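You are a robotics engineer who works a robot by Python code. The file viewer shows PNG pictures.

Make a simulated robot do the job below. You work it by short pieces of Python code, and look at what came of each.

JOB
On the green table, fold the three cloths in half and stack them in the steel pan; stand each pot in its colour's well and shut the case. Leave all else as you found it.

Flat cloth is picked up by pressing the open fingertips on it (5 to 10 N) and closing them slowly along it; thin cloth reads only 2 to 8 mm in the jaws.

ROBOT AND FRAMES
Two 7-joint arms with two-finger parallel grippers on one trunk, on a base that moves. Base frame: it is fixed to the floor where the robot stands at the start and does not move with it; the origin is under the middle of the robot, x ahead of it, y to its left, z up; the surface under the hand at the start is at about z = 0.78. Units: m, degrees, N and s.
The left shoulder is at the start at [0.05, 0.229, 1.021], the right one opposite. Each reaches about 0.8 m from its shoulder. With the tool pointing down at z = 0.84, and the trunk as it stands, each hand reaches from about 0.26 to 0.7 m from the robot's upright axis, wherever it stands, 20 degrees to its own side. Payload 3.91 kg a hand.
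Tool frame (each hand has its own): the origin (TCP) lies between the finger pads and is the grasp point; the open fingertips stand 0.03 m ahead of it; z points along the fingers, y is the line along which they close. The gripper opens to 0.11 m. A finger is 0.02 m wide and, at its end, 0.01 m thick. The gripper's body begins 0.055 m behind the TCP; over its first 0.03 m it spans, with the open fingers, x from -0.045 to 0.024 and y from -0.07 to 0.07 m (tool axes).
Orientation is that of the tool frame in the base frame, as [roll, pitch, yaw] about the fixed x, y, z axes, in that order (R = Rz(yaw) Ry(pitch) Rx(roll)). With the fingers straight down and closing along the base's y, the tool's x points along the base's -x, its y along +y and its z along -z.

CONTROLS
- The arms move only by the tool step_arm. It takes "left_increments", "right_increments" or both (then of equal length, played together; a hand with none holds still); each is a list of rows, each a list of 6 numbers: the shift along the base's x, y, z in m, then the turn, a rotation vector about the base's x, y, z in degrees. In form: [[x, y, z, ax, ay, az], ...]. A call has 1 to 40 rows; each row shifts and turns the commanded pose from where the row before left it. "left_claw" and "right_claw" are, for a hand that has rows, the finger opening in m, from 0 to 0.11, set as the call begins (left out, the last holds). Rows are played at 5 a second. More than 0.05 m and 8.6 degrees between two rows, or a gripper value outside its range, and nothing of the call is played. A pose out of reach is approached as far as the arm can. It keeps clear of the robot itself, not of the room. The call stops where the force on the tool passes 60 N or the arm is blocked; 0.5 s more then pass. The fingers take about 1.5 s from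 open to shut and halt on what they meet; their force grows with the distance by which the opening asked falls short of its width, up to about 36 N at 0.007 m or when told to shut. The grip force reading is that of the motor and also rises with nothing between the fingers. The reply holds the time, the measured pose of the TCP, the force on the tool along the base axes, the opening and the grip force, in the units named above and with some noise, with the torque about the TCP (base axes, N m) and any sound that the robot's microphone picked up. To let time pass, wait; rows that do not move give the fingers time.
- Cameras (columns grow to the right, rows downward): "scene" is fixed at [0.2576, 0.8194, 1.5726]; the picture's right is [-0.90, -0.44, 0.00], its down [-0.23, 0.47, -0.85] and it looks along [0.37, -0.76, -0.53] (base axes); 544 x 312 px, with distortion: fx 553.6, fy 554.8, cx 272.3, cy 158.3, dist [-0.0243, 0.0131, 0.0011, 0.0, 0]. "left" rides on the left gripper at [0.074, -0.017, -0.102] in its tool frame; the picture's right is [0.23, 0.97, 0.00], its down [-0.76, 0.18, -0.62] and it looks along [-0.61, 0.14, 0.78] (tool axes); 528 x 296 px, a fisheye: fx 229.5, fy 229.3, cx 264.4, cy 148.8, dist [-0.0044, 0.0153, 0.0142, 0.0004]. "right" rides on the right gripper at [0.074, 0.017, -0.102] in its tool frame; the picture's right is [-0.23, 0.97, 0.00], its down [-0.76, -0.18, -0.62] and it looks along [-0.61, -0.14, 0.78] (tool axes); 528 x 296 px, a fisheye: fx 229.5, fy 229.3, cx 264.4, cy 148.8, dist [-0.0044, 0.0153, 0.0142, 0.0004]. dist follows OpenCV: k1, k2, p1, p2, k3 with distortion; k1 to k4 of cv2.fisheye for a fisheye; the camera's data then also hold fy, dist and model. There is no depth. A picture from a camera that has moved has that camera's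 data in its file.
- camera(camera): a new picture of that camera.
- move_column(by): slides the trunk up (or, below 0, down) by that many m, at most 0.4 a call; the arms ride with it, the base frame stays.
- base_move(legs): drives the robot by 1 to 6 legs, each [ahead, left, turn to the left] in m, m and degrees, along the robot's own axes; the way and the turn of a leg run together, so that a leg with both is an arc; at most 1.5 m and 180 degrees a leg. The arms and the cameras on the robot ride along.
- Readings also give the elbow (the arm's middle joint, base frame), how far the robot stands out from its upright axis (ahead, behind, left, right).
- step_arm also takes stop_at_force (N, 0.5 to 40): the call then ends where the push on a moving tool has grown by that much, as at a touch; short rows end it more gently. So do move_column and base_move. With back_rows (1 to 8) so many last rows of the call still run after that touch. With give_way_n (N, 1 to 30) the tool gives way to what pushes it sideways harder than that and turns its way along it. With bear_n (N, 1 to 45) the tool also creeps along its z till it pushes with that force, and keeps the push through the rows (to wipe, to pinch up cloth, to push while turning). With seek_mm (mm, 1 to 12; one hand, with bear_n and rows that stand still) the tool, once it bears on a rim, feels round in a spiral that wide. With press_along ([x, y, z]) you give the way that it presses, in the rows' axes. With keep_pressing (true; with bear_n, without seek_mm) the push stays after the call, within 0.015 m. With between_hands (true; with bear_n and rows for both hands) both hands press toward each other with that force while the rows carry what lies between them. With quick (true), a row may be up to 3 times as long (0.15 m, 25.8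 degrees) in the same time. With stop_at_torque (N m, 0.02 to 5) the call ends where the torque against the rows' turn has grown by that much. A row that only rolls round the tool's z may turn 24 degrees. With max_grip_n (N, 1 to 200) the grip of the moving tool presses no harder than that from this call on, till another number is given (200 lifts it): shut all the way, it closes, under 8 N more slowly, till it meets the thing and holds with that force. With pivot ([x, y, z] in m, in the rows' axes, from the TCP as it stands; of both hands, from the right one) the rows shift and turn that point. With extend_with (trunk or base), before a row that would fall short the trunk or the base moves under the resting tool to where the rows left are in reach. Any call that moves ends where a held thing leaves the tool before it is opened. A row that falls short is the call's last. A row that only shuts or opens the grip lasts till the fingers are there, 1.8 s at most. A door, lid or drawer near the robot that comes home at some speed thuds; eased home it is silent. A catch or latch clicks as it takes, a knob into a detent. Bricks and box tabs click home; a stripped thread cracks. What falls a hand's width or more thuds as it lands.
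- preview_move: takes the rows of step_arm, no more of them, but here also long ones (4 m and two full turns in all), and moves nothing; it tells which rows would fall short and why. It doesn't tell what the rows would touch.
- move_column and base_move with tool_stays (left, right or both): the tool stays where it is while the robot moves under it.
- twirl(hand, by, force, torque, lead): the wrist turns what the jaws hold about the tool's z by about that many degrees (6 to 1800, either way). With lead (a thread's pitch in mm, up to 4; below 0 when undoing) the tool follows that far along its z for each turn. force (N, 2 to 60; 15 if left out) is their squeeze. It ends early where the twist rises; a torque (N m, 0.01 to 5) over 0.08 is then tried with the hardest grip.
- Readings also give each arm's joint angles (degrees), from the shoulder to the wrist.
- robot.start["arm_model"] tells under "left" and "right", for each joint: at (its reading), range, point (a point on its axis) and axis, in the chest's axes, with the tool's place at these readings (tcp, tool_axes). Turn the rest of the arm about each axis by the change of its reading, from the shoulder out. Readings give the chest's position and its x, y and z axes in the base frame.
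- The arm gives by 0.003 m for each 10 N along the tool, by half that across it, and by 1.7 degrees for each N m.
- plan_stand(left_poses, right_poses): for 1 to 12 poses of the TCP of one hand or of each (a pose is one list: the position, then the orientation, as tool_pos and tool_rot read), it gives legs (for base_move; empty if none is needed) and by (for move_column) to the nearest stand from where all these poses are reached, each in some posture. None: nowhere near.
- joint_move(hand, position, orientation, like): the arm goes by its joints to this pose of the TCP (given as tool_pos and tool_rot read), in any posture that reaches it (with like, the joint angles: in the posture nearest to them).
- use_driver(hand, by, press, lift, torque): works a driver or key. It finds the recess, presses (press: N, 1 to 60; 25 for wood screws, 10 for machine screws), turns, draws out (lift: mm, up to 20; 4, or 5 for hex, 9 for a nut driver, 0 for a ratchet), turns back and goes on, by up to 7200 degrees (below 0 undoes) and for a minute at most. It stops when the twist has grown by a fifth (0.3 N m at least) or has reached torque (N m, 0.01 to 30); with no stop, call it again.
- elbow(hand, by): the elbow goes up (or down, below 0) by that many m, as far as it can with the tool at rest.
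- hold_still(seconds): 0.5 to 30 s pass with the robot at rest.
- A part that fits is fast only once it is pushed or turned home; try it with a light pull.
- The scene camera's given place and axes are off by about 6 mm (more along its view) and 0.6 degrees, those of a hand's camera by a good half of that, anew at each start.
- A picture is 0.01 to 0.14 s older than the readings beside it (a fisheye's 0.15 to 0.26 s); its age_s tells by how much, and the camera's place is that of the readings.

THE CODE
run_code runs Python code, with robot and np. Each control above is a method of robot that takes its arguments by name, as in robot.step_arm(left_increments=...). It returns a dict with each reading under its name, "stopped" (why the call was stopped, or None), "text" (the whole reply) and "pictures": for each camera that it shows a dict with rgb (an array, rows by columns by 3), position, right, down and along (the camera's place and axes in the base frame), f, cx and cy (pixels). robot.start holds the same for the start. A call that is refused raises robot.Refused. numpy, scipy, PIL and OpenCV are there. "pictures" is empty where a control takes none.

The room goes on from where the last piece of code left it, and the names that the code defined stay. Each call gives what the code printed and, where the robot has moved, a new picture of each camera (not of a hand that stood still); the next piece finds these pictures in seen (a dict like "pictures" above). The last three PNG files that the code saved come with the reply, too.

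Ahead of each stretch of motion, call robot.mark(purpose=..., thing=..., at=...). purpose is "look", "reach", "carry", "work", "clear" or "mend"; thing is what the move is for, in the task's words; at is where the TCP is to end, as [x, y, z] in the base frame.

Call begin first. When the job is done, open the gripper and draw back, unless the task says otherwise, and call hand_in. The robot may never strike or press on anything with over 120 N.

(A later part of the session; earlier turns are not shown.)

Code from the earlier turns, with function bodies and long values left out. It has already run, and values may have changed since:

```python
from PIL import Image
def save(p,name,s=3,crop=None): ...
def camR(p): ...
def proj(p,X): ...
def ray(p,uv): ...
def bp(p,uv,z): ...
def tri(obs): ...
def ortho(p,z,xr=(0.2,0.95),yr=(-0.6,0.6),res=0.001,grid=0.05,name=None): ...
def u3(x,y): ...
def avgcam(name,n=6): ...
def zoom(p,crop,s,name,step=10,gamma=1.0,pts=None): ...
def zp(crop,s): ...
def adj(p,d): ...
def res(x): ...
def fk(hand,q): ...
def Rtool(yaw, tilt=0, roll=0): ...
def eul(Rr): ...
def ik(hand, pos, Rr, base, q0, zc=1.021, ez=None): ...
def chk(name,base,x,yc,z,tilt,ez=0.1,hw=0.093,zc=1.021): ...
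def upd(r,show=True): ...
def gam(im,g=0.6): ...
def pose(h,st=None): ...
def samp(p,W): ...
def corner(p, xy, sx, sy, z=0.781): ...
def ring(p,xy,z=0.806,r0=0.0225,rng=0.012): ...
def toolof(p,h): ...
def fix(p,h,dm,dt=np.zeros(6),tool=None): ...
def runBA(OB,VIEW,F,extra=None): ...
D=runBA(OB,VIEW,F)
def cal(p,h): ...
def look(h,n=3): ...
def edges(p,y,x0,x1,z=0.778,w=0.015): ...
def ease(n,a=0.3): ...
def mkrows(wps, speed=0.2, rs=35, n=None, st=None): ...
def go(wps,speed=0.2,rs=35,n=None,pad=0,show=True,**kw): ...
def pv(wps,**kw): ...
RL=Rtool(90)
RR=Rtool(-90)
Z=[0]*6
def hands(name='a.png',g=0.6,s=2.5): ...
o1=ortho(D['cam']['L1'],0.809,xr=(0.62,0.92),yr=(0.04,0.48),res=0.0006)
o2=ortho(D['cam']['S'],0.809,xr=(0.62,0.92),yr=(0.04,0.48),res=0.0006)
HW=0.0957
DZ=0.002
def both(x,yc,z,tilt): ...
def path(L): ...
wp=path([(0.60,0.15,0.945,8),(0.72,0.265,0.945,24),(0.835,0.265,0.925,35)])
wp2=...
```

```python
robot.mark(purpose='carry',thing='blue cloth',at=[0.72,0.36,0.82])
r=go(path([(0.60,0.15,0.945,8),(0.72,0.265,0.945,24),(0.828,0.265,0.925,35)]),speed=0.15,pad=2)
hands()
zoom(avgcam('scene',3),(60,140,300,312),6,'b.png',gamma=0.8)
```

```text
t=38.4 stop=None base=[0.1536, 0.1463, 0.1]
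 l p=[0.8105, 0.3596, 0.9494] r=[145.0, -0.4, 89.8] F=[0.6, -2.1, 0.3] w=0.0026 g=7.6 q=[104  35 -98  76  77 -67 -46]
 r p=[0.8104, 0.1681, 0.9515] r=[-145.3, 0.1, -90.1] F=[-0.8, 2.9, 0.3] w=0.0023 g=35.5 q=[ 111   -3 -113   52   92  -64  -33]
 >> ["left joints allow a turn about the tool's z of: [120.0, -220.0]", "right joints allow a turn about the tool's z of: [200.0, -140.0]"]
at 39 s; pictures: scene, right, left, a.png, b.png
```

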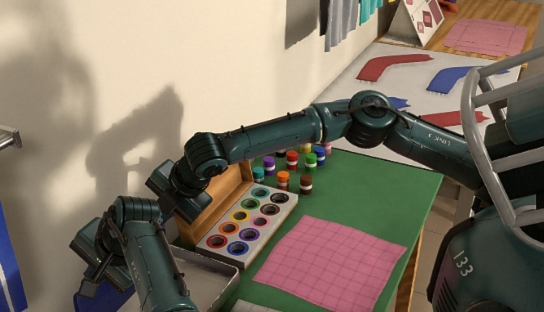

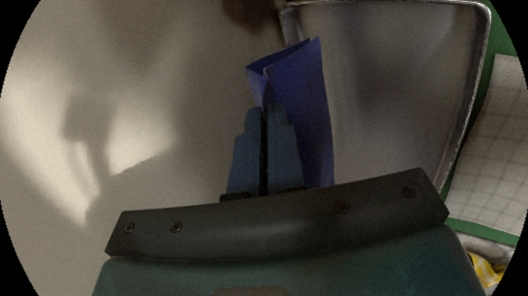

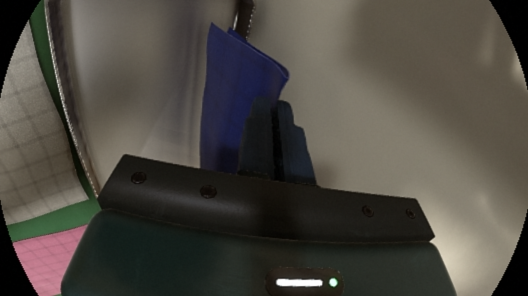

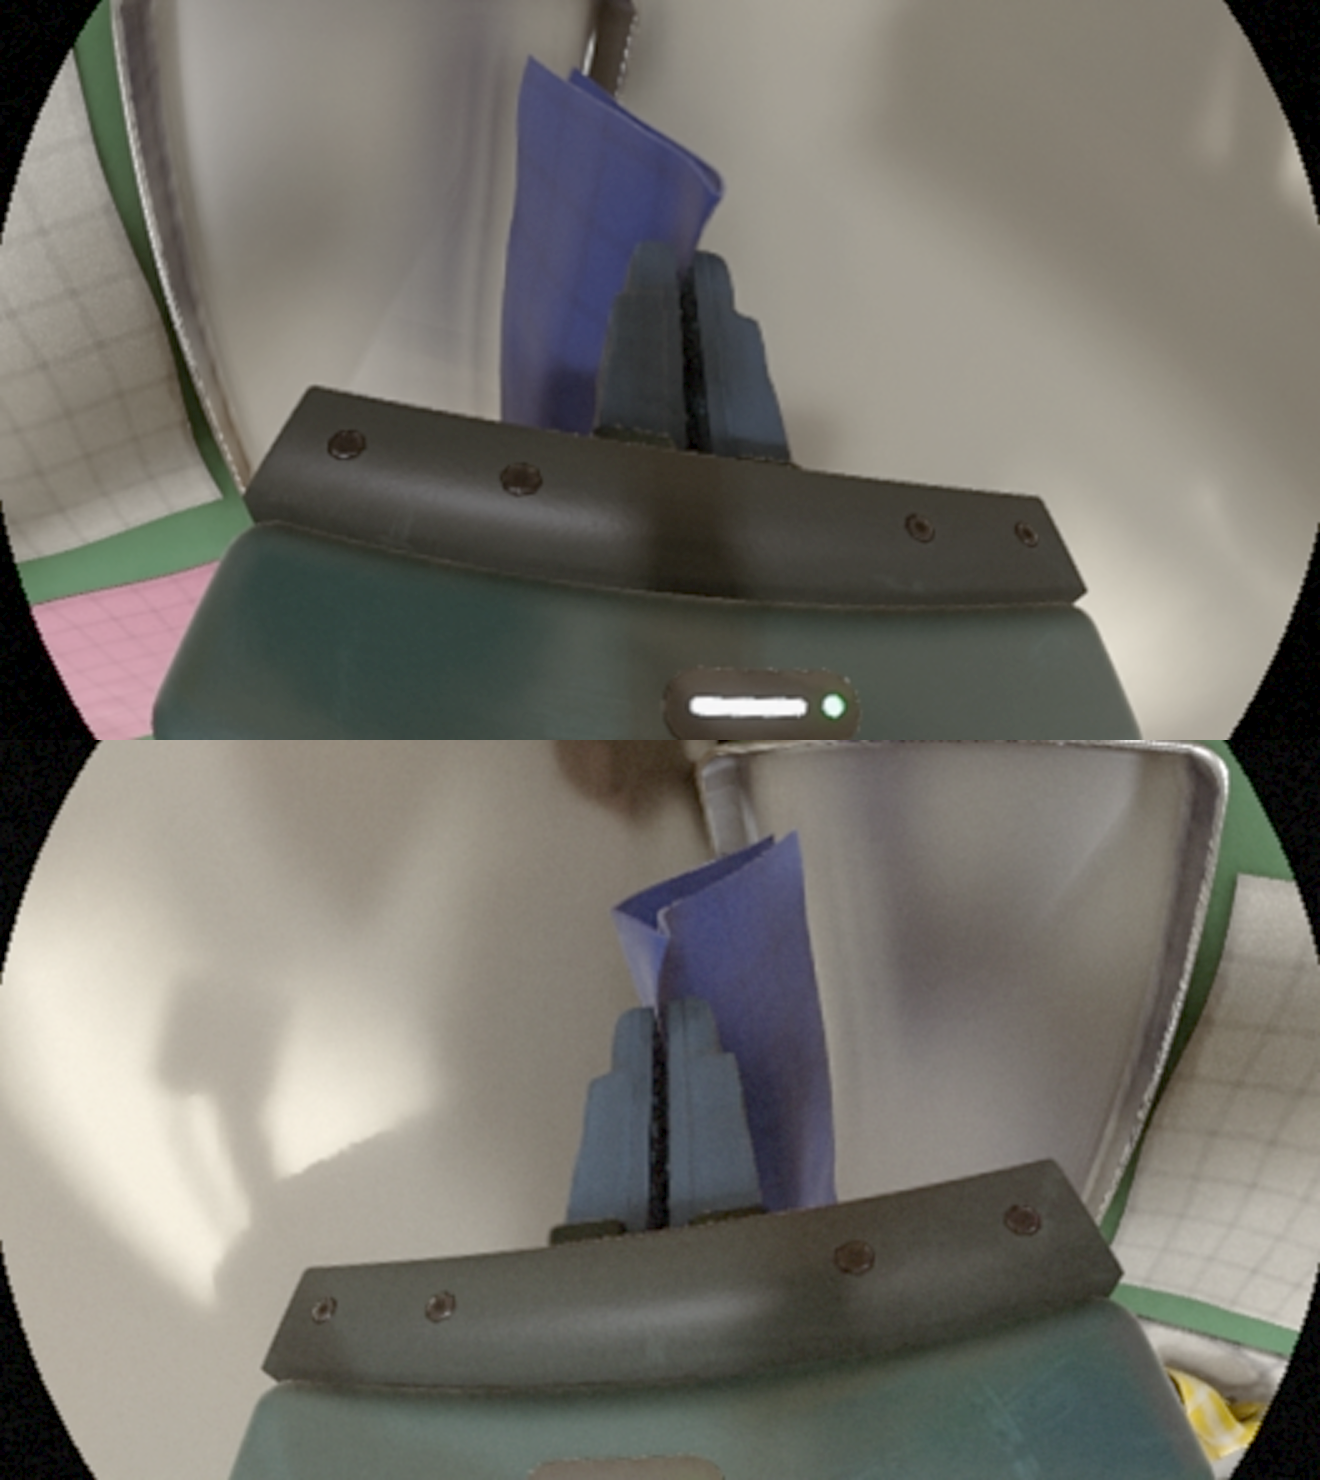

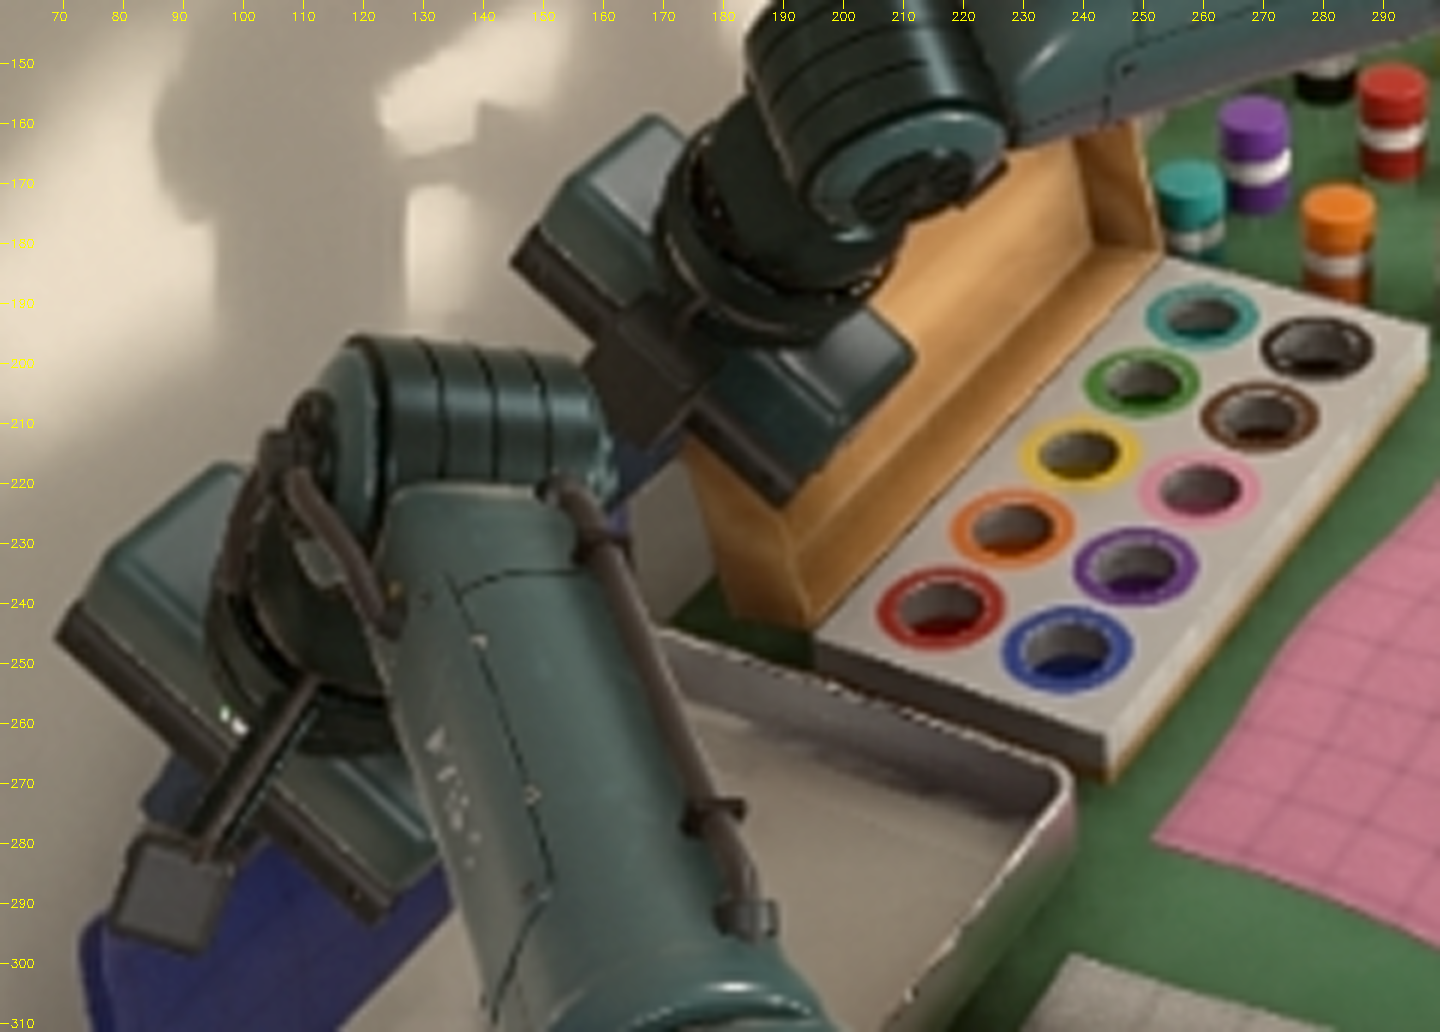

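```python
def bpy(p,uv,y):
    r=ray(p,uv); t=(y-p['position'][1])/r[:,1]; return p['position']+r*t[:,None]
def hl(x,y): return ((x+.5)/2.5-.5,(y+.5)/2.5-.5)
def hr(x,y): return hl(x,y-740)
La=look('left');Ra=look('right')
print(bp(La,[hl(528,57),hl(573,68),hl(510,250),hl(501,400)],0.825)); print(bp(Ra,[hr(796,830),hr(772,836),hr(818,1000),hr(834,1180)],0.827))
print(bp(La,[hl(528,57),hl(573,68)],0.82)); print(bp(Ra,[hr(796,830),hr(772,836)],0.822))
print('fold',bpy(La,[hl(723,186)],0.392),bpy(Ra,[hr(665,930),hr(612,908)],0.136))
o1=ortho(La,0.809,xr=(0.62,0.92),yr=(0.04,0.48),res=0.0006); o2=ortho(Ra,0.811,xr=(0.62,0.92),yr=(0.04,0.48),res=0.0006)
Image.fromarray(gam(np.hstack([o1,o2]),0.6)).save('b.png')
```

```text
[[0.8246 0.3986 0.825 ]
 [0.8437 0.3952 0.825 ]
 [0.8271 0.3172 0.825 ]
 [0.828  0.2314 0.825 ]]
[[0.8301 0.1412 0.827 ]
 [0.8403 0.1433 0.827 ]
 [0.83   0.2143 0.827 ]
 [0.828  0.3239 0.827 ]]
[[0.8268 0.3978 0.82  ]
 [0.8464 0.3943 0.82  ]]
[[0.8323 0.1424 0.822 ]
 [0.8428 0.1446 0.822 ]]
fold [[0.8264 0.392  0.9349]] [[0.8154 0.136  0.933 ]
 [0.8409 0.136  0.9201]]
at 39 s; pictures: b.png
```

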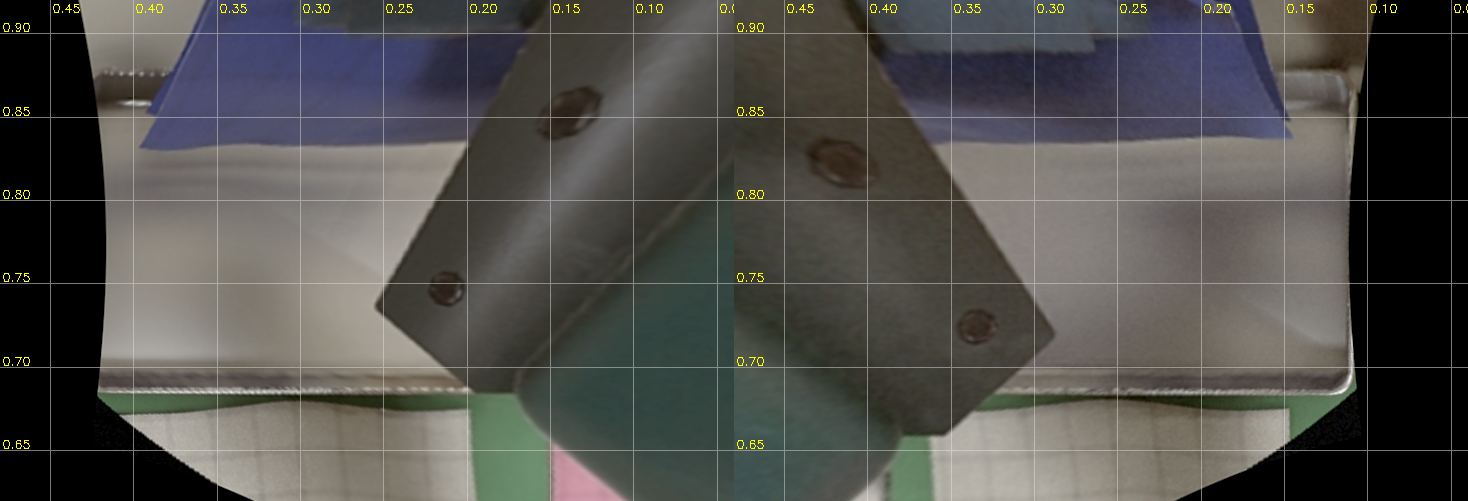

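```python
HW=0.0945
def laypath(x0,zf,yc=0.265):
    return path([(x0,yc,zf+0.113,35),(x0-0.014,yc,zf+0.093,35),(x0-0.04,yc,zf+0.072,36),(x0-0.072,yc,zf+0.045,37),(x0-0.094,yc,zf+0.023,38),(x0-0.104,yc,zf+0.014,38)])
robot.mark(purpose='carry',thing='blue cloth',at=[0.72,0.36,0.82])
r=go(laypath(0.846,0.783),speed=0.06,pad=1)
hands()
```

```text
t=43.4 stop=None base=[0.1536, 0.1463, 0.1]
 l p=[0.7235, 0.3607, 0.8215] r=[142.1, 0.3, 90.2] F=[0.7, -0.3, 0.7] w=0.0026 g=7.9 q=[  94   48 -104  104   54  -60  -21]
 r p=[0.7235, 0.1699, 0.8226] r=[-142.0, 0.1, -89.8] F=[-0.9, 1.1, 0.5] w=0.0023 g=36.2 q=[ 109    1 -124   84   71  -55    5]
 >> ["left joints allow a turn about the tool's z of: [170.0, -280.0]", "right joints allow a turn about the tool's z of: [230.0, -180.0]"]
at 43 s; pictures: scene, right, left, a.png
```

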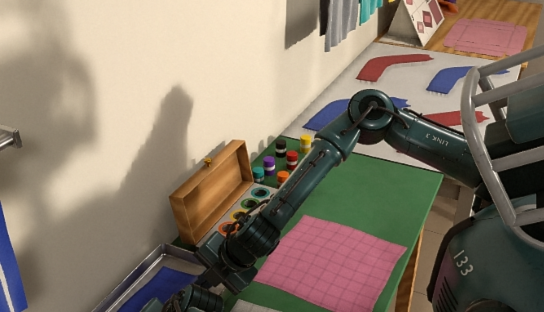

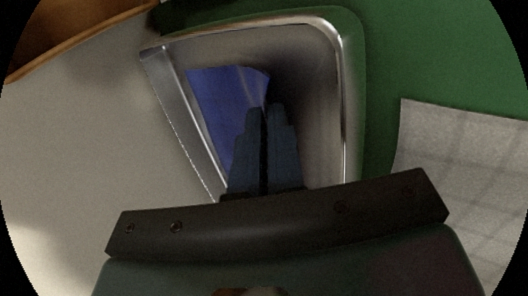

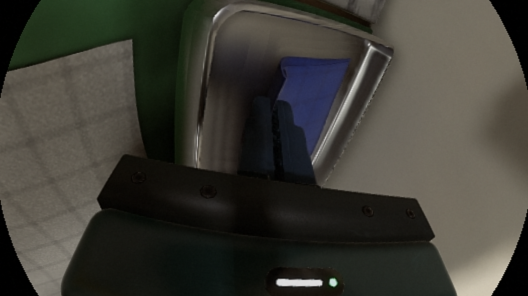

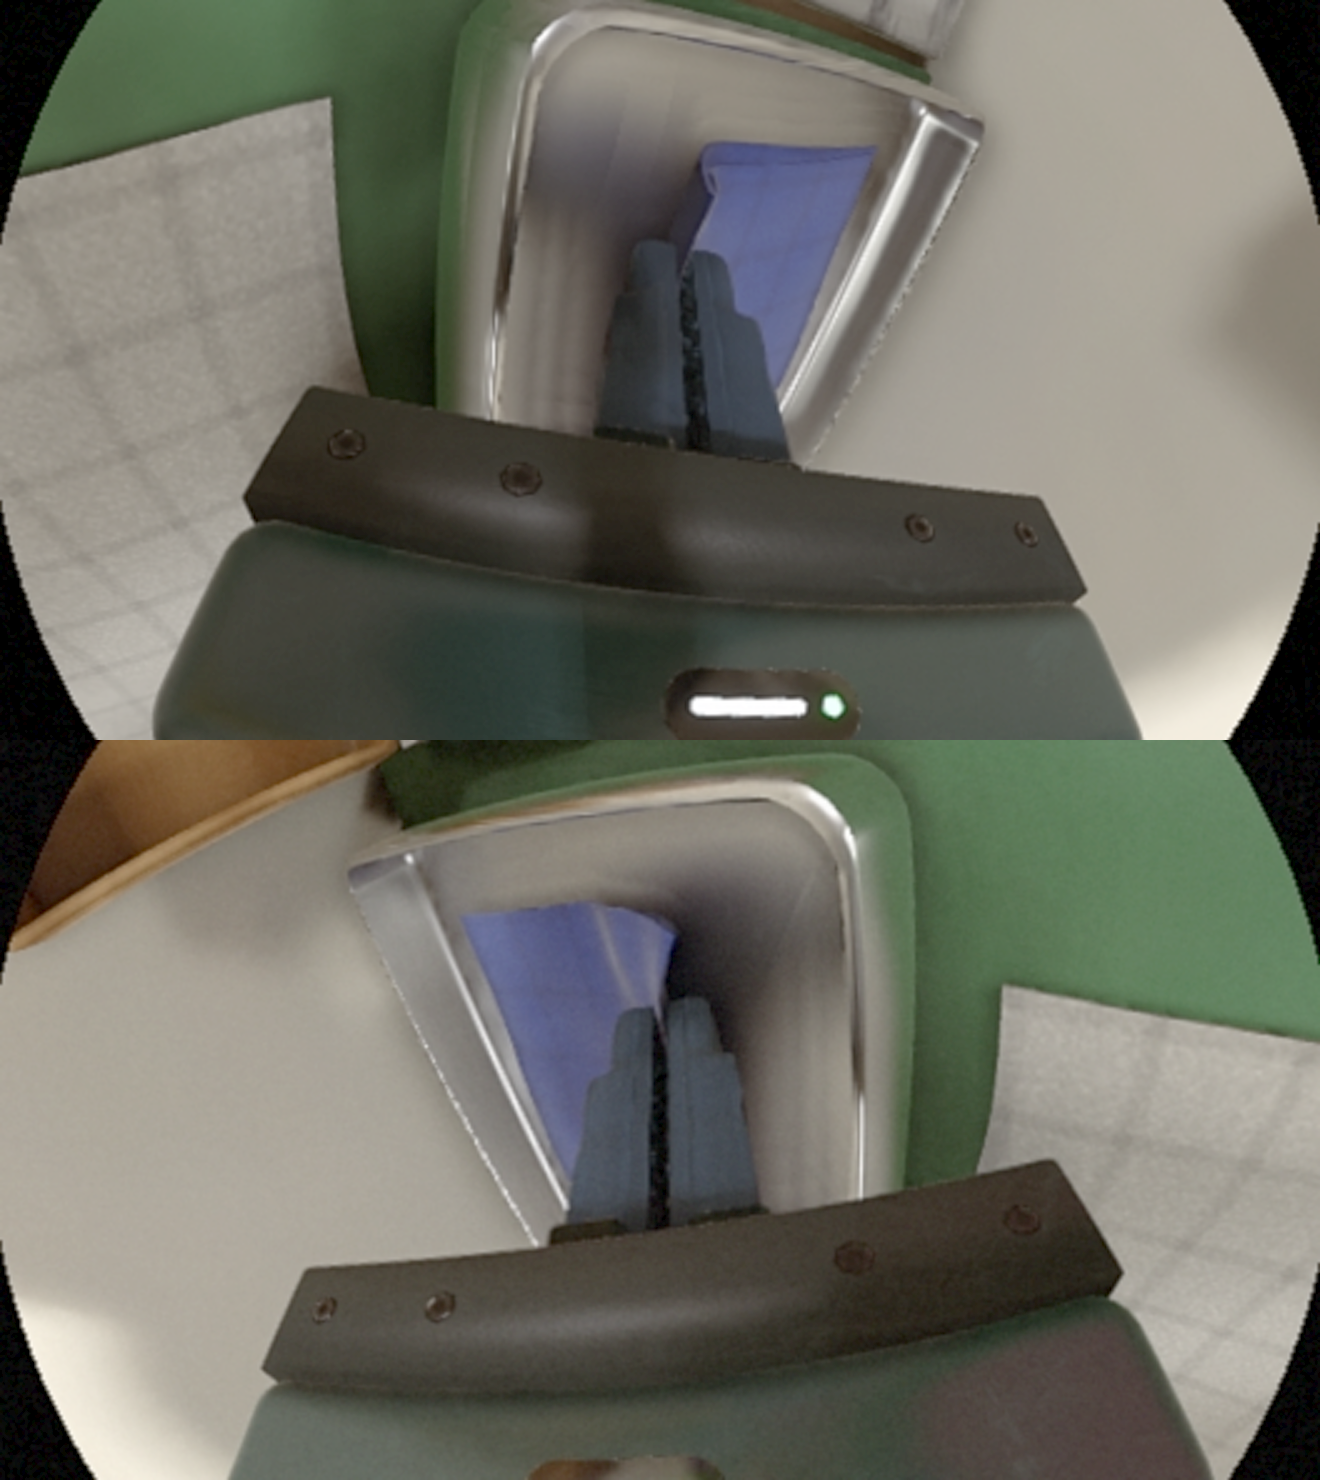

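```python
robot.mark(purpose='clear',thing='blue cloth',at=[0.66,0.36,0.91])
r=upd(robot.step_arm(left_increments=[Z],right_increments=[Z],left_claw=0.016,right_claw=0.016))
r=go(path([(0.722,0.265,0.812,38),(0.70,0.265,0.845,35),(0.68,0.265,0.90,25)]),speed=0.09,pad=1)
hands()
La=look('left');Ra=look('right')
o1=ortho(La,0.785,xr=(0.62,0.92),yr=(0.04,0.48),res=0.0006); o2=ortho(Ra,0.787,xr=(0.62,0.92),yr=(0.04,0.48),res=0.0006)
Image.fromarray(gam(np.hstack([o1,o2]),0.6)).save('b.png')
```

```text
t=43.9 stop=None base=[0.1536, 0.1463, 0.1]
 l p=[0.7234, 0.3605, 0.8207] r=[142.1, 0.3, 90.2] F=[0.8, -0.3, 0.9] w=0.0154 g=0.1 q=[  94   48 -104  104   54  -60  -21]
 r p=[0.7246, 0.1704, 0.8225] r=[-141.8, -0.4, -89.8] F=[-1.1, 1.2, 0.6] w=0.0162 g=0.0 q=[ 109    1 -125   84   71  -55    5]
 >> ["left joints allow a turn about the tool's z of: [170.0, -280.0]", "right joints allow a turn about the tool's z of: [230.0, -180.0]"]
t=46.4 stop=None base=[0.1536, 0.1463, 0.1]
 l p=[0.6674, 0.3597, 0.9268] r=[154.7, 0.2, 89.8] F=[0.6, -0.3, 0.3] w=0.0154 g=0.1 q=[109  50 -99 108  82 -78 -31]
 r p=[0.6664, 0.1706, 0.929] r=[-154.9, 0.5, -90.2] F=[-0.5, 0.7, 0.1] w=0.0162 g=0.1 q=[ 120    7 -113   88   96  -68  -10]
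 >> ["left joints allow a turn about the tool's z of: [140.0, -200.0]", "right joints allow a turn about the tool's z of: [200.0, -160.0]"]
at 46 s; pictures: scene, right, left, a.png, b.png
```

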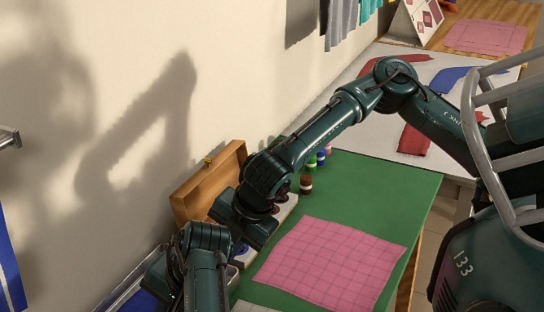

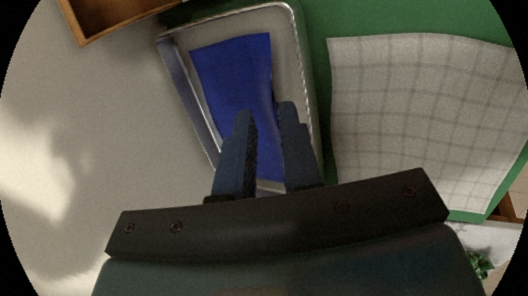

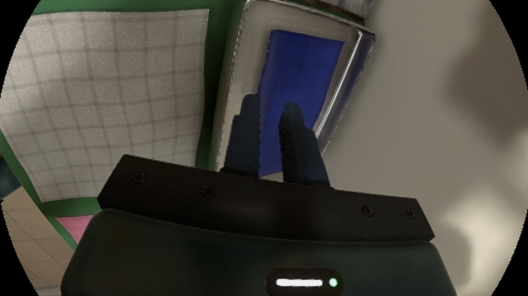

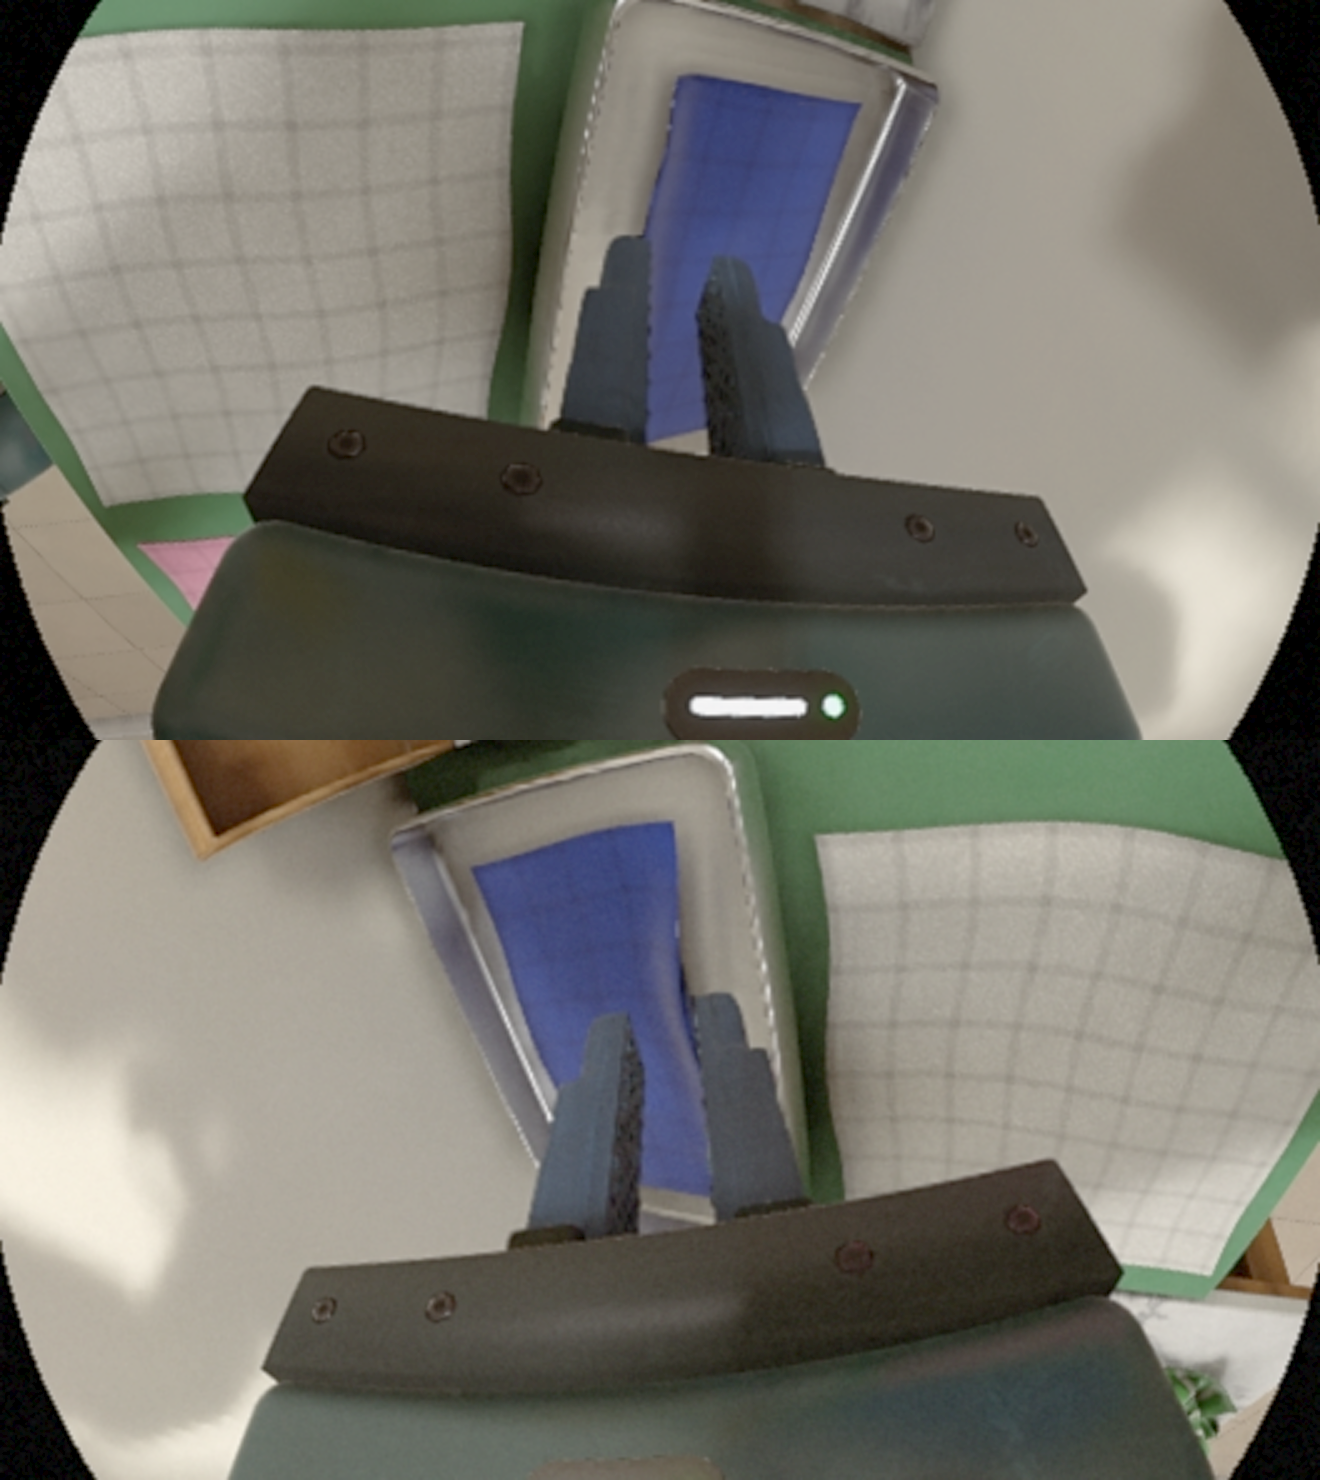

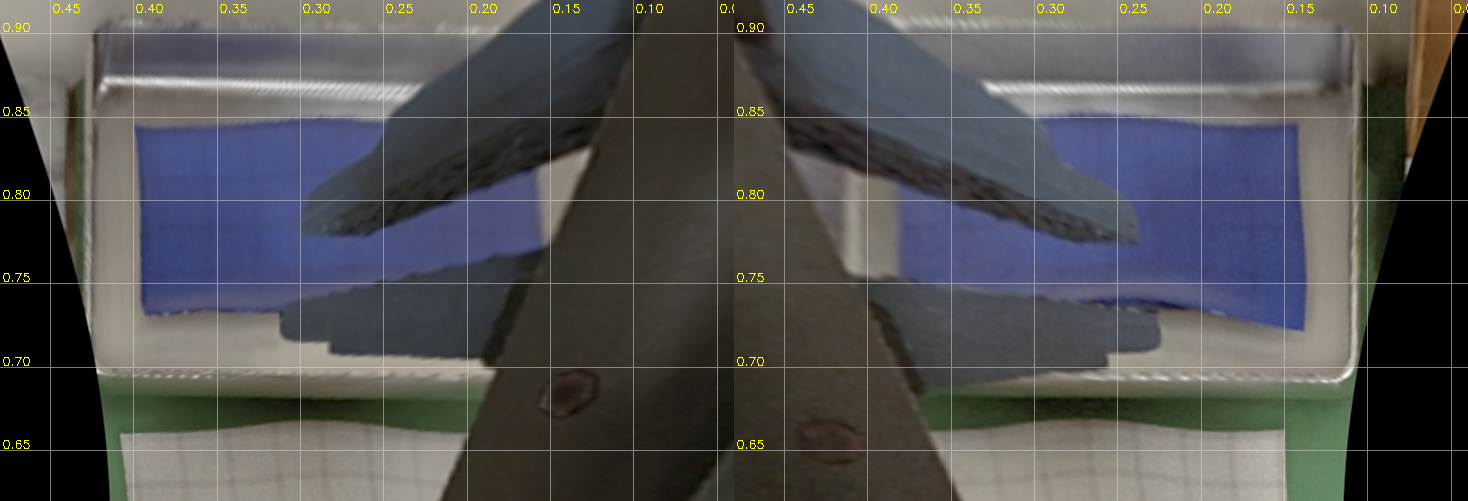

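```python
def yedge(p,x,ye,s,z=0.778,w=0.015):
    ss=np.linspace(-w,w,61); W=np.array([[[x+dx,ye+s*t,z] for t in ss] for dx in(-.004,0,.004)]); v=samp(p,W).mean(0)
    dc=v[:8].mean(0)-v[-8:].mean(0); g=-np.gradient(v@dc); g=np.clip(g-.4*g.max(),0,None); return ye+s*(g*ss).sum()/g.sum()
for y in(0.16,0.181,0.371,0.395): print(y,np.round(edges(D['cam']['R0'],y,0.415,0.665),4),np.round(edges(D['cam']['L0'],y,0.415,0.665,w=0.01),4))
print(yedge(La,0.538,0.403,1,z=0.779),yedge(Ra,0.538,0.15,-1,z=0.781))
robot.mark(purpose='reach',thing='white cloth',at=[0.538,0.371,0.809])
wp={'left':[([0.57,0.371,0.895],Rtool(90,7)),([0.538,0.371,0.826],RL)],'right':[([0.57,0.181,0.897],Rtool(-90,7)),([0.539,0.181,0.828],RR)]}
r=go(wp,speed=0.15,pad=1,left_claw=0.05,right_claw=0.05)
La=look('left');Ra=look('right')
print(np.round(edges(La,0.371,0.413,0.663,z=0.779),4),np.round(edges(Ra,0.181,0.415,0.665,z=0.781),4),yedge(La,0.538,0.403,1,z=0.779),yedge(Ra,0.538,0.15,-1,z=0.781))
o1=ortho(Ra,0.781,xr=(0.36,0.72),yr=(0.08,0.40),res=0.0005); o2=ortho(La,0.779,xr=(0.36,0.72),yr=(0.16,0.48),res=0.0005)
Image.fromarray(gam(np.hstack([o2,o1]),0.7)).save('a.png')
```

```text
0.16 [0.4137 0.6644 0.539 ] [0.4138 0.6651 0.5394]
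0.181 [0.4159 0.664  0.5399] [0.4163 0.6641 0.5402]
0.371 [0.4245 0.6643 0.5444] [0.416  0.6638 0.5399]
0.395 [0.4242 0.6639 0.5441] [0.4118 0.6634 0.5376]
0.4050592648349472 0.14551360340641845
t=48.4 stop=None base=[0.1536, 0.1463, 0.1]
 l p=[0.5378, 0.3711, 0.8262] r=[-179.8, -0.3, 89.8] F=[0.1, -0.3, 0.0] w=0.0505 g=0.1 q=[ 101   58 -104  121   93  -83  -28]
 r p=[0.5388, 0.1808, 0.8281] r=[-179.8, -0.1, -90.0] F=[0.0, 0.2, 0.2] w=0.0502 g=0.1 q=[ 110    6 -112   99  108  -68   -5]
 >> ["left joints allow a turn about the tool's z of: [140.0, -200.0]", "right joints allow a turn about the tool's z of: [210.0, -170.0]"]
[0.4049 0.6576 0.5313] [0.414  0.6575 0.5358] 0.4032599898893645 0.14362555380758257
at 48 s; pictures: scene, right, left, a.png
```

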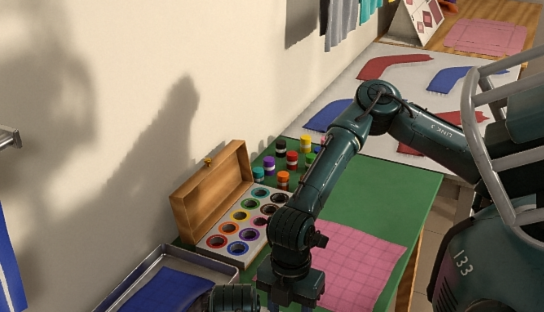

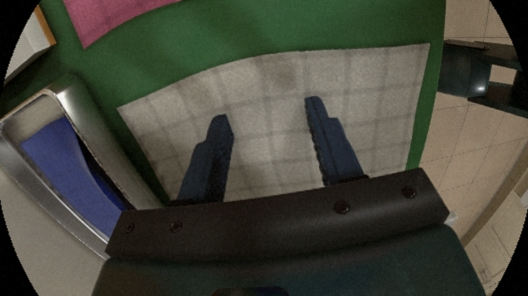

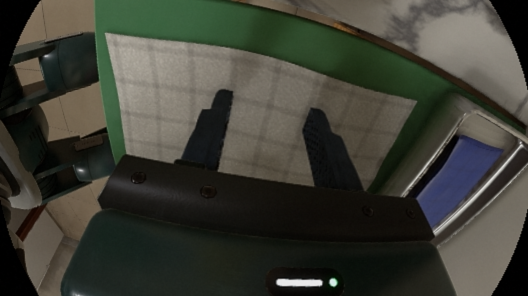

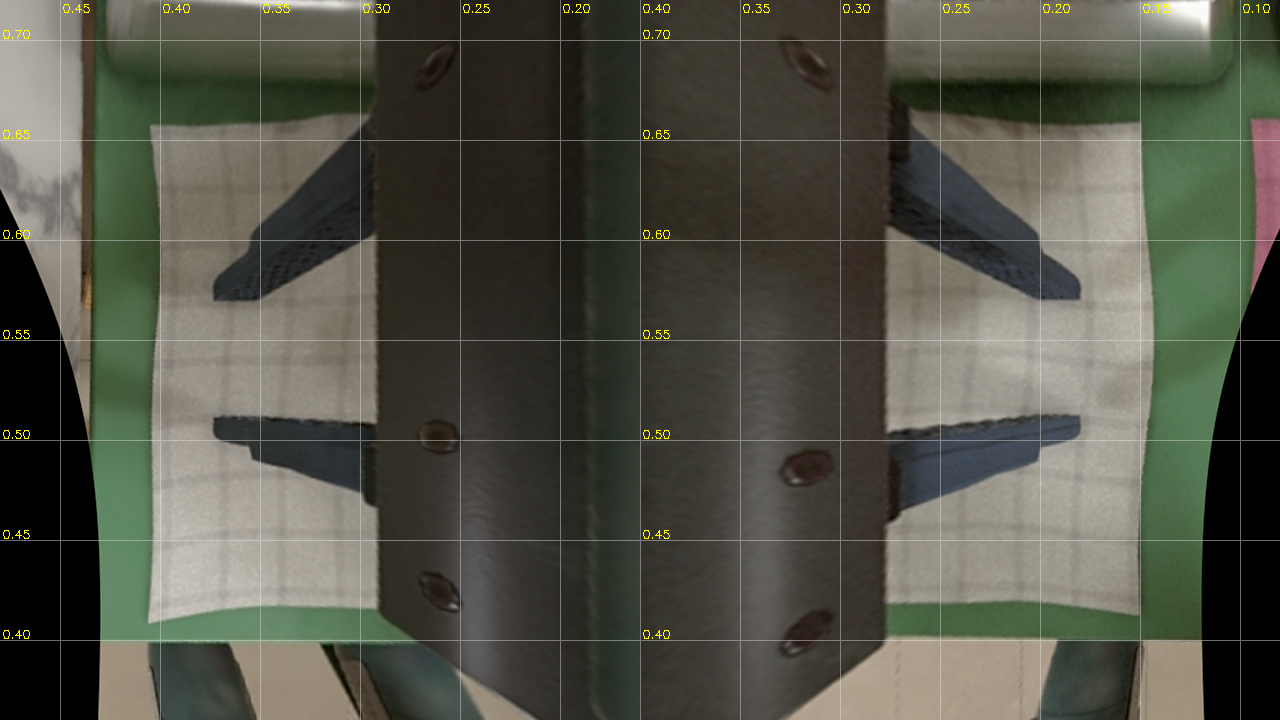

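```python
def pinch(dl,dr,thing):
    t=pose('left')[0]; at=[float(t[0]+dl[0]),float(t[1]+dl[1]),0.809]
    robot.mark(purpose='reach',thing=thing,at=at)
    r=upd(robot.step_arm(left_increments=[[dl[0]/2,dl[1]/2,-0.0045,0,0,0]]*2+[Z]*6,right_increments=[[dr[0]/2,dr[1]/2,-0.0045,0,0,0]]*2+[Z]*6,bear_n=7))
    if min(r['left_ft_force'][2],r['right_ft_force'][2])<4: print('no touch'); return
    robot.mark(purpose='work',thing=thing,at=at)
    for w in(0.038,0.026,0.014):
        r=upd(robot.step_arm(left_increments=[Z]*2,right_increments=[Z]*2,bear_n=7,left_claw=w,right_claw=w),False); print(r['time'],r['left_gripper_width'],r['right_gripper_width'],r['left_ft_force'],r['right_ft_force'])
    r=upd(robot.step_arm(left_increments=[Z]*3,right_increments=[Z]*3,bear_n=7,left_claw=0,right_claw=0))
pinch((-0.0022,0.0),(-0.0012,-0.003),'white cloth')
La=look('left',2);Ra=look('right',2)
print(np.round(edges(La,0.371,0.434,0.637,z=0.779),4),np.round(edges(Ra,0.178,0.436,0.637,z=0.781),4))
o1=ortho(Ra,0.781,xr=(0.36,0.72),yr=(0.08,0.40),res=0.0005); o2=ortho(La,0.779,xr=(0.36,0.72),yr=(0.16,0.48),res=0.0005)
Image.fromarray(gam(np.hstack([o2,o1]),0.7)).save('a.png')
```

```text
t=50.2 stop=None base=[0.1536, 0.1463, 0.1]
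 l p=[0.5358, 0.3706, 0.8096] r=[-179.9, -0.4, 89.9] F=[-0.1, 0.7, 7.3] w=0.0505 g=0.0 q=[  99   57 -105  121   90  -82  -27]
 r p=[0.5384, 0.178, 0.8109] r=[-179.9, -0.1, -90.0] F=[0.1, 0.0, 7.3] w=0.0502 g=0.1 q=[ 109    6 -113   99  106  -67   -4]
 >> ["left joints allow a turn about the tool's z of: [140.0, -200.0]", "right joints allow a turn about the tool's z of: [210.0, -170.0]"]
51.2 0.0377 0.0377 [-1.6, -0.2, 6.7] [-0.9, 0.3, 6.8]
52.8 0.0261 0.0244 [-1.1, -0.7, 6.3] [-1.4, 0.2, 6.9]
53.8 0.0136 0.0133 [-0.9, -0.3, 6.5] [-1.0, 1.4, 6.4]
t=59.4 stop=None base=[0.1536, 0.1463, 0.1]
 l p=[0.5362, 0.3704, 0.8096] r=[179.9, -0.3, 90.0] F=[0.8, -1.4, 6.8] w=0.0023 g=36.1 q=[  99   58 -105  121   90  -82  -27]
 r p=[0.5381, 0.1784, 0.811] r=[-179.9, 0.0, -89.9] F=[-0.3, 1.5, 6.8] w=0.0041 g=4.5 q=[ 108    6 -113   99  106  -67   -4]
 >> ["left joints allow a turn about the tool's z of: [140.0, -200.0]", "right joints allow a turn about the tool's z of: [210.0, -170.0]"]
[0.4324 0.6396 0.536 ] [0.4322 0.629  0.5306]
at 59 s; pictures: scene, right, left, a.png
```

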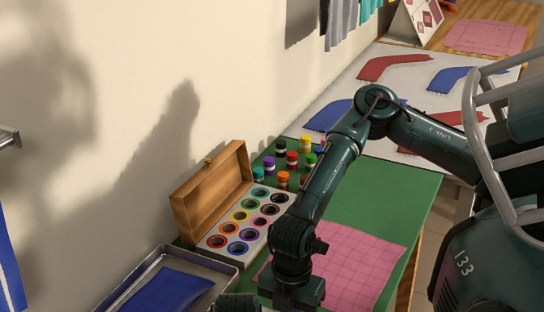

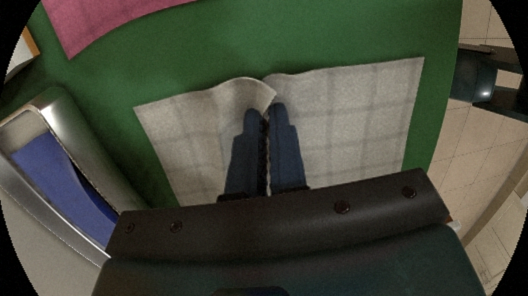

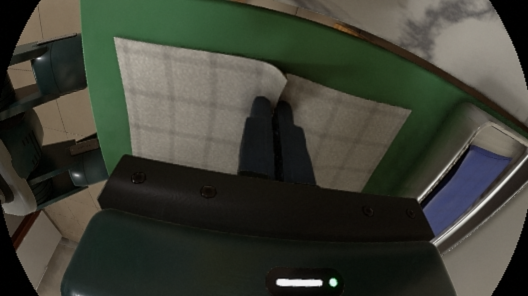

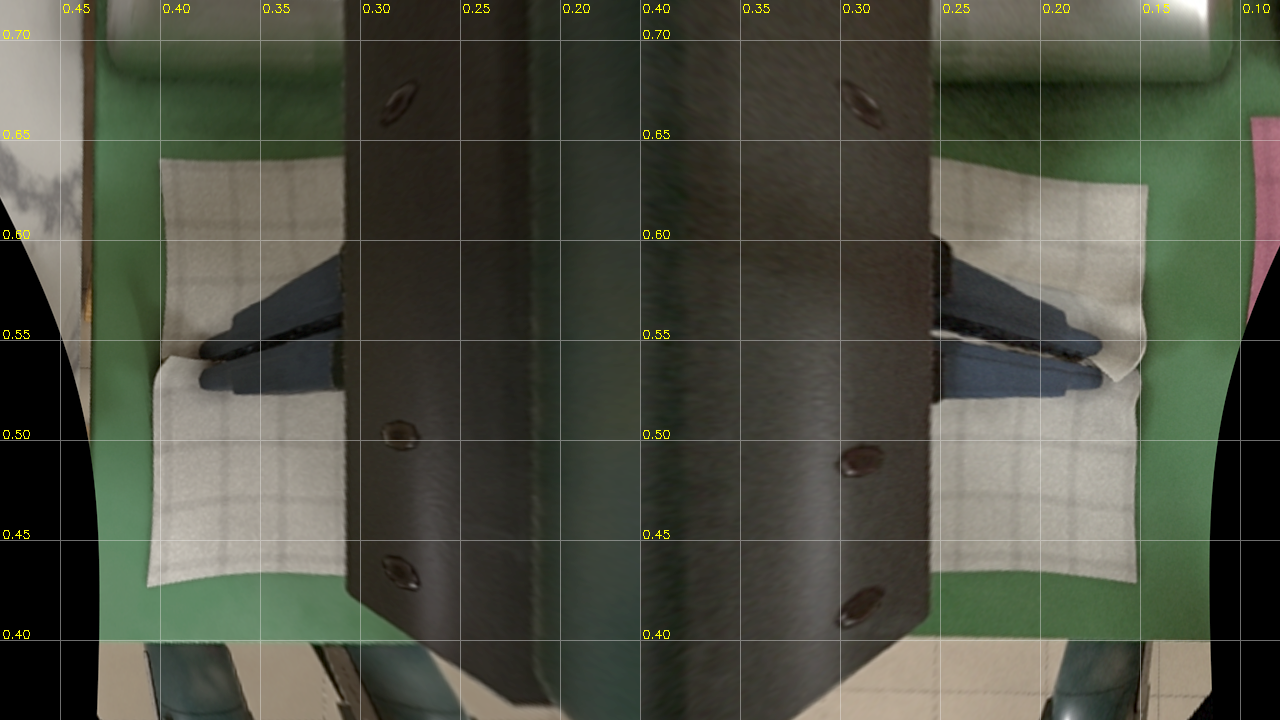

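```python
robot.mark(purpose='work',thing='white cloth',at=[0.56,0.365,0.972])
HW=0.0958
r=go({'left':[([0.537,0.3700,0.90],RL),([0.55,0.366,0.975],RL)],'right':[([0.538,0.1784,0.9015],RR),([0.55,0.1744,0.9765],RR)]},speed=0.1,pad=2,left_claw=0,right_claw=0)
hands()
```

```text
t=62.4 stop=None base=[0.1536, 0.1463, 0.1]
 l p=[0.55, 0.3657, 0.9715] r=[-179.5, -0.1, 90.2] F=[-0.1, -1.0, 0.0] w=0.0023 g=35.7 q=[ 115   53  -93  112  110 -100  -30]
 r p=[0.5499, 0.1738, 0.973] r=[-179.9, -0.1, -90.0] F=[-0.2, 0.8, 0.0] w=0.0023 g=36.1 q=[ 121    9 -101   91  121  -85  -13]
 >> ["left joints allow a turn about the tool's z of: [140.0, -220.0]", "right joints allow a turn about the tool's z of: [210.0, -160.0]"]
at 63 s; pictures: scene, right, left, a.png
```

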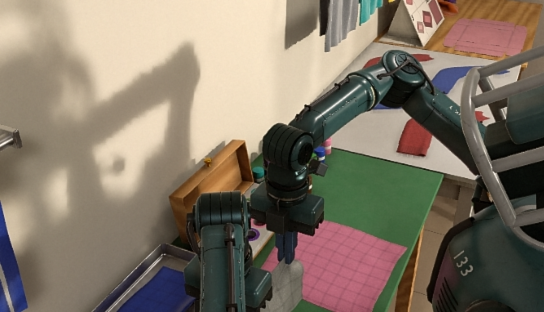

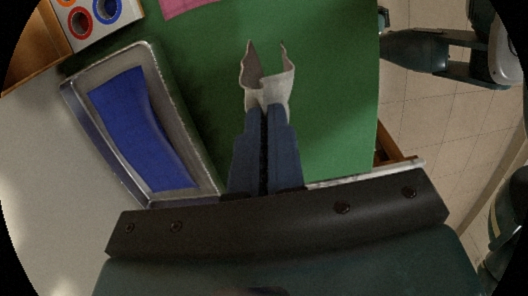

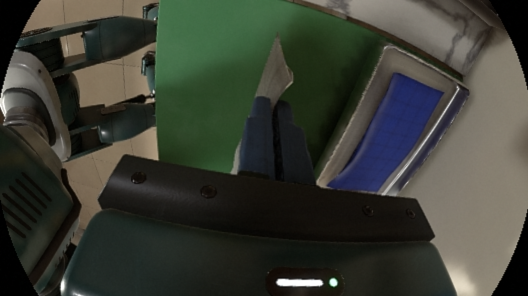

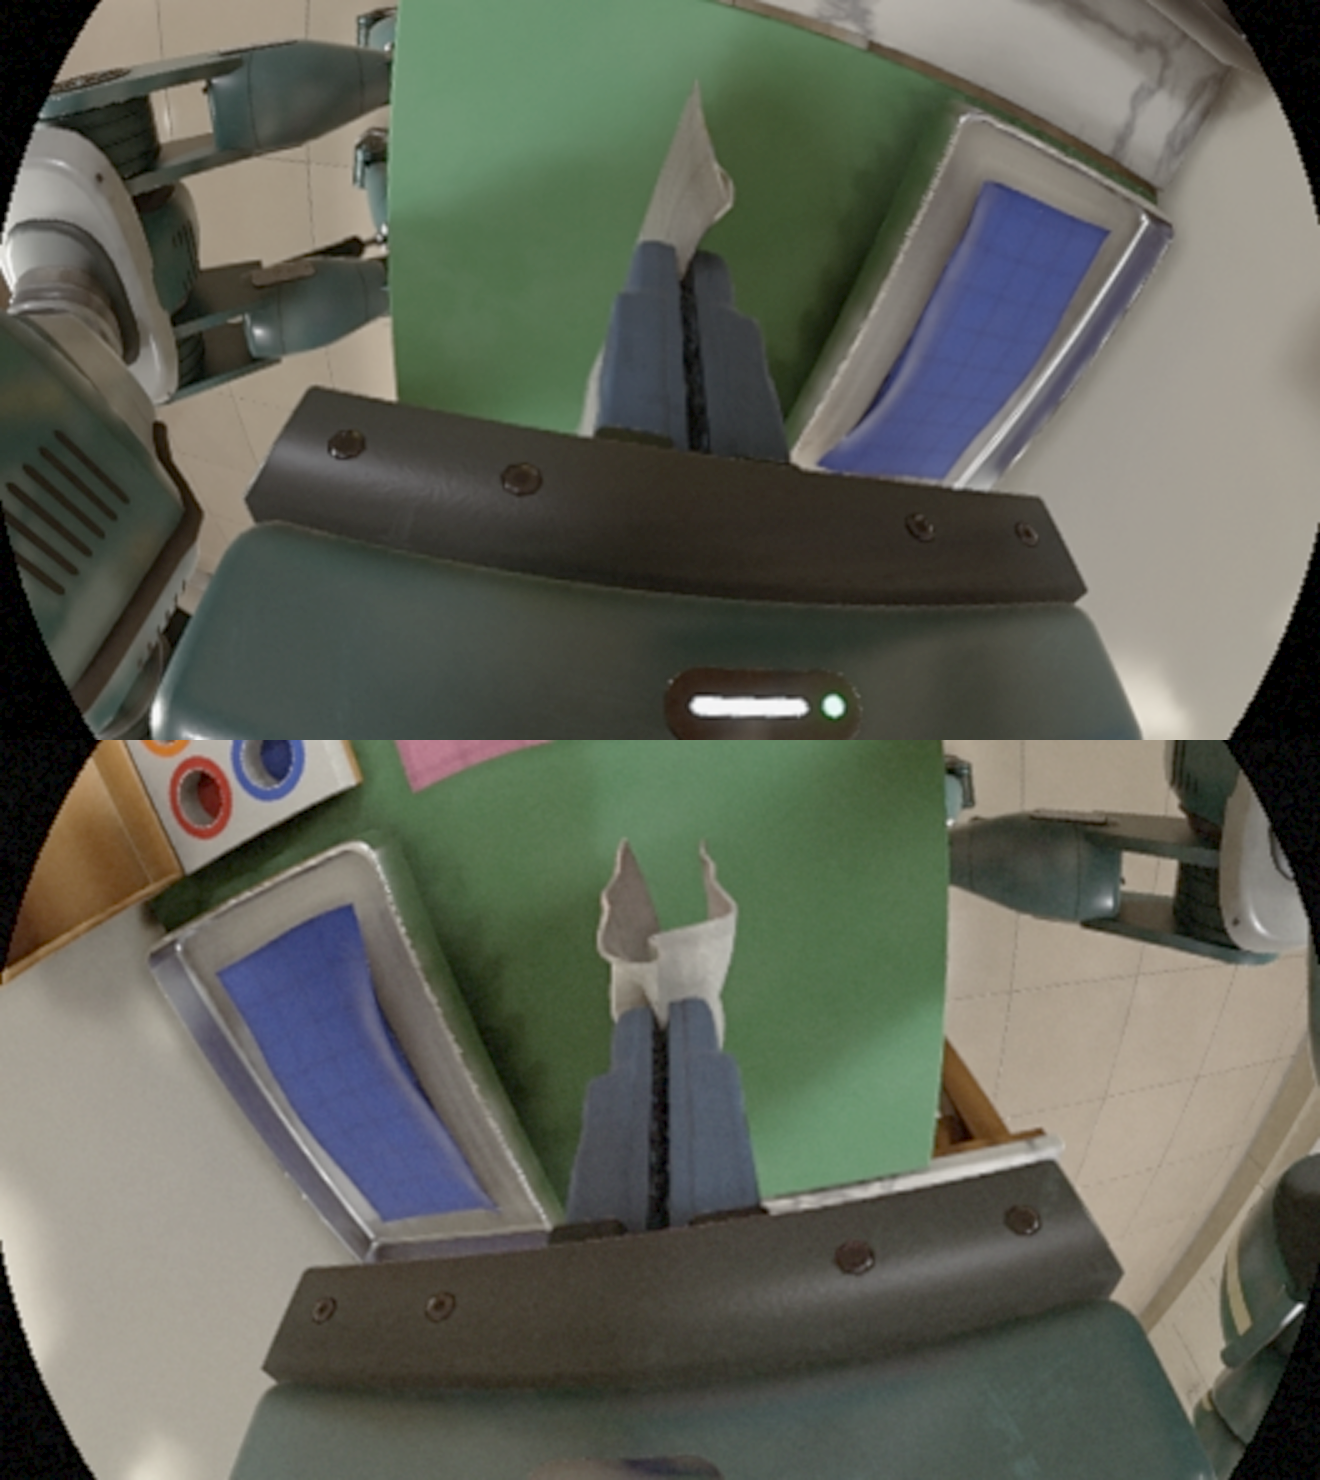

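```python
HW=0.0948
robot.mark(purpose='carry',thing='white cloth',at=[0.72,0.36,0.825])
r=go(path([(0.72,0.268,0.945,22),(0.842,0.268,0.922,35)]),speed=0.15,pad=2)
hands()
```

```text
t=66.3 stop=None base=[0.1536, 0.1463, 0.1]
 l p=[0.8246, 0.3631, 0.9473] r=[144.6, 0.2, 89.7] F=[0.4, -0.7, 0.4] w=0.0023 g=36.0 q=[103  34 -97  72  78 -66 -49]
 r p=[0.8247, 0.174, 0.9482] r=[-145.0, -0.1, -89.8] F=[-1.0, 1.5, 0.2] w=0.0023 g=36.4 q=[ 108   -6 -112   44   92  -64  -37]
 >> ["left joints allow a turn about the tool's z of: [120.0, -220.0]", "right joints allow a turn about the tool's z of: [210.0, -130.0]"]
at 67 s; pictures: scene, right, left, a.png
```

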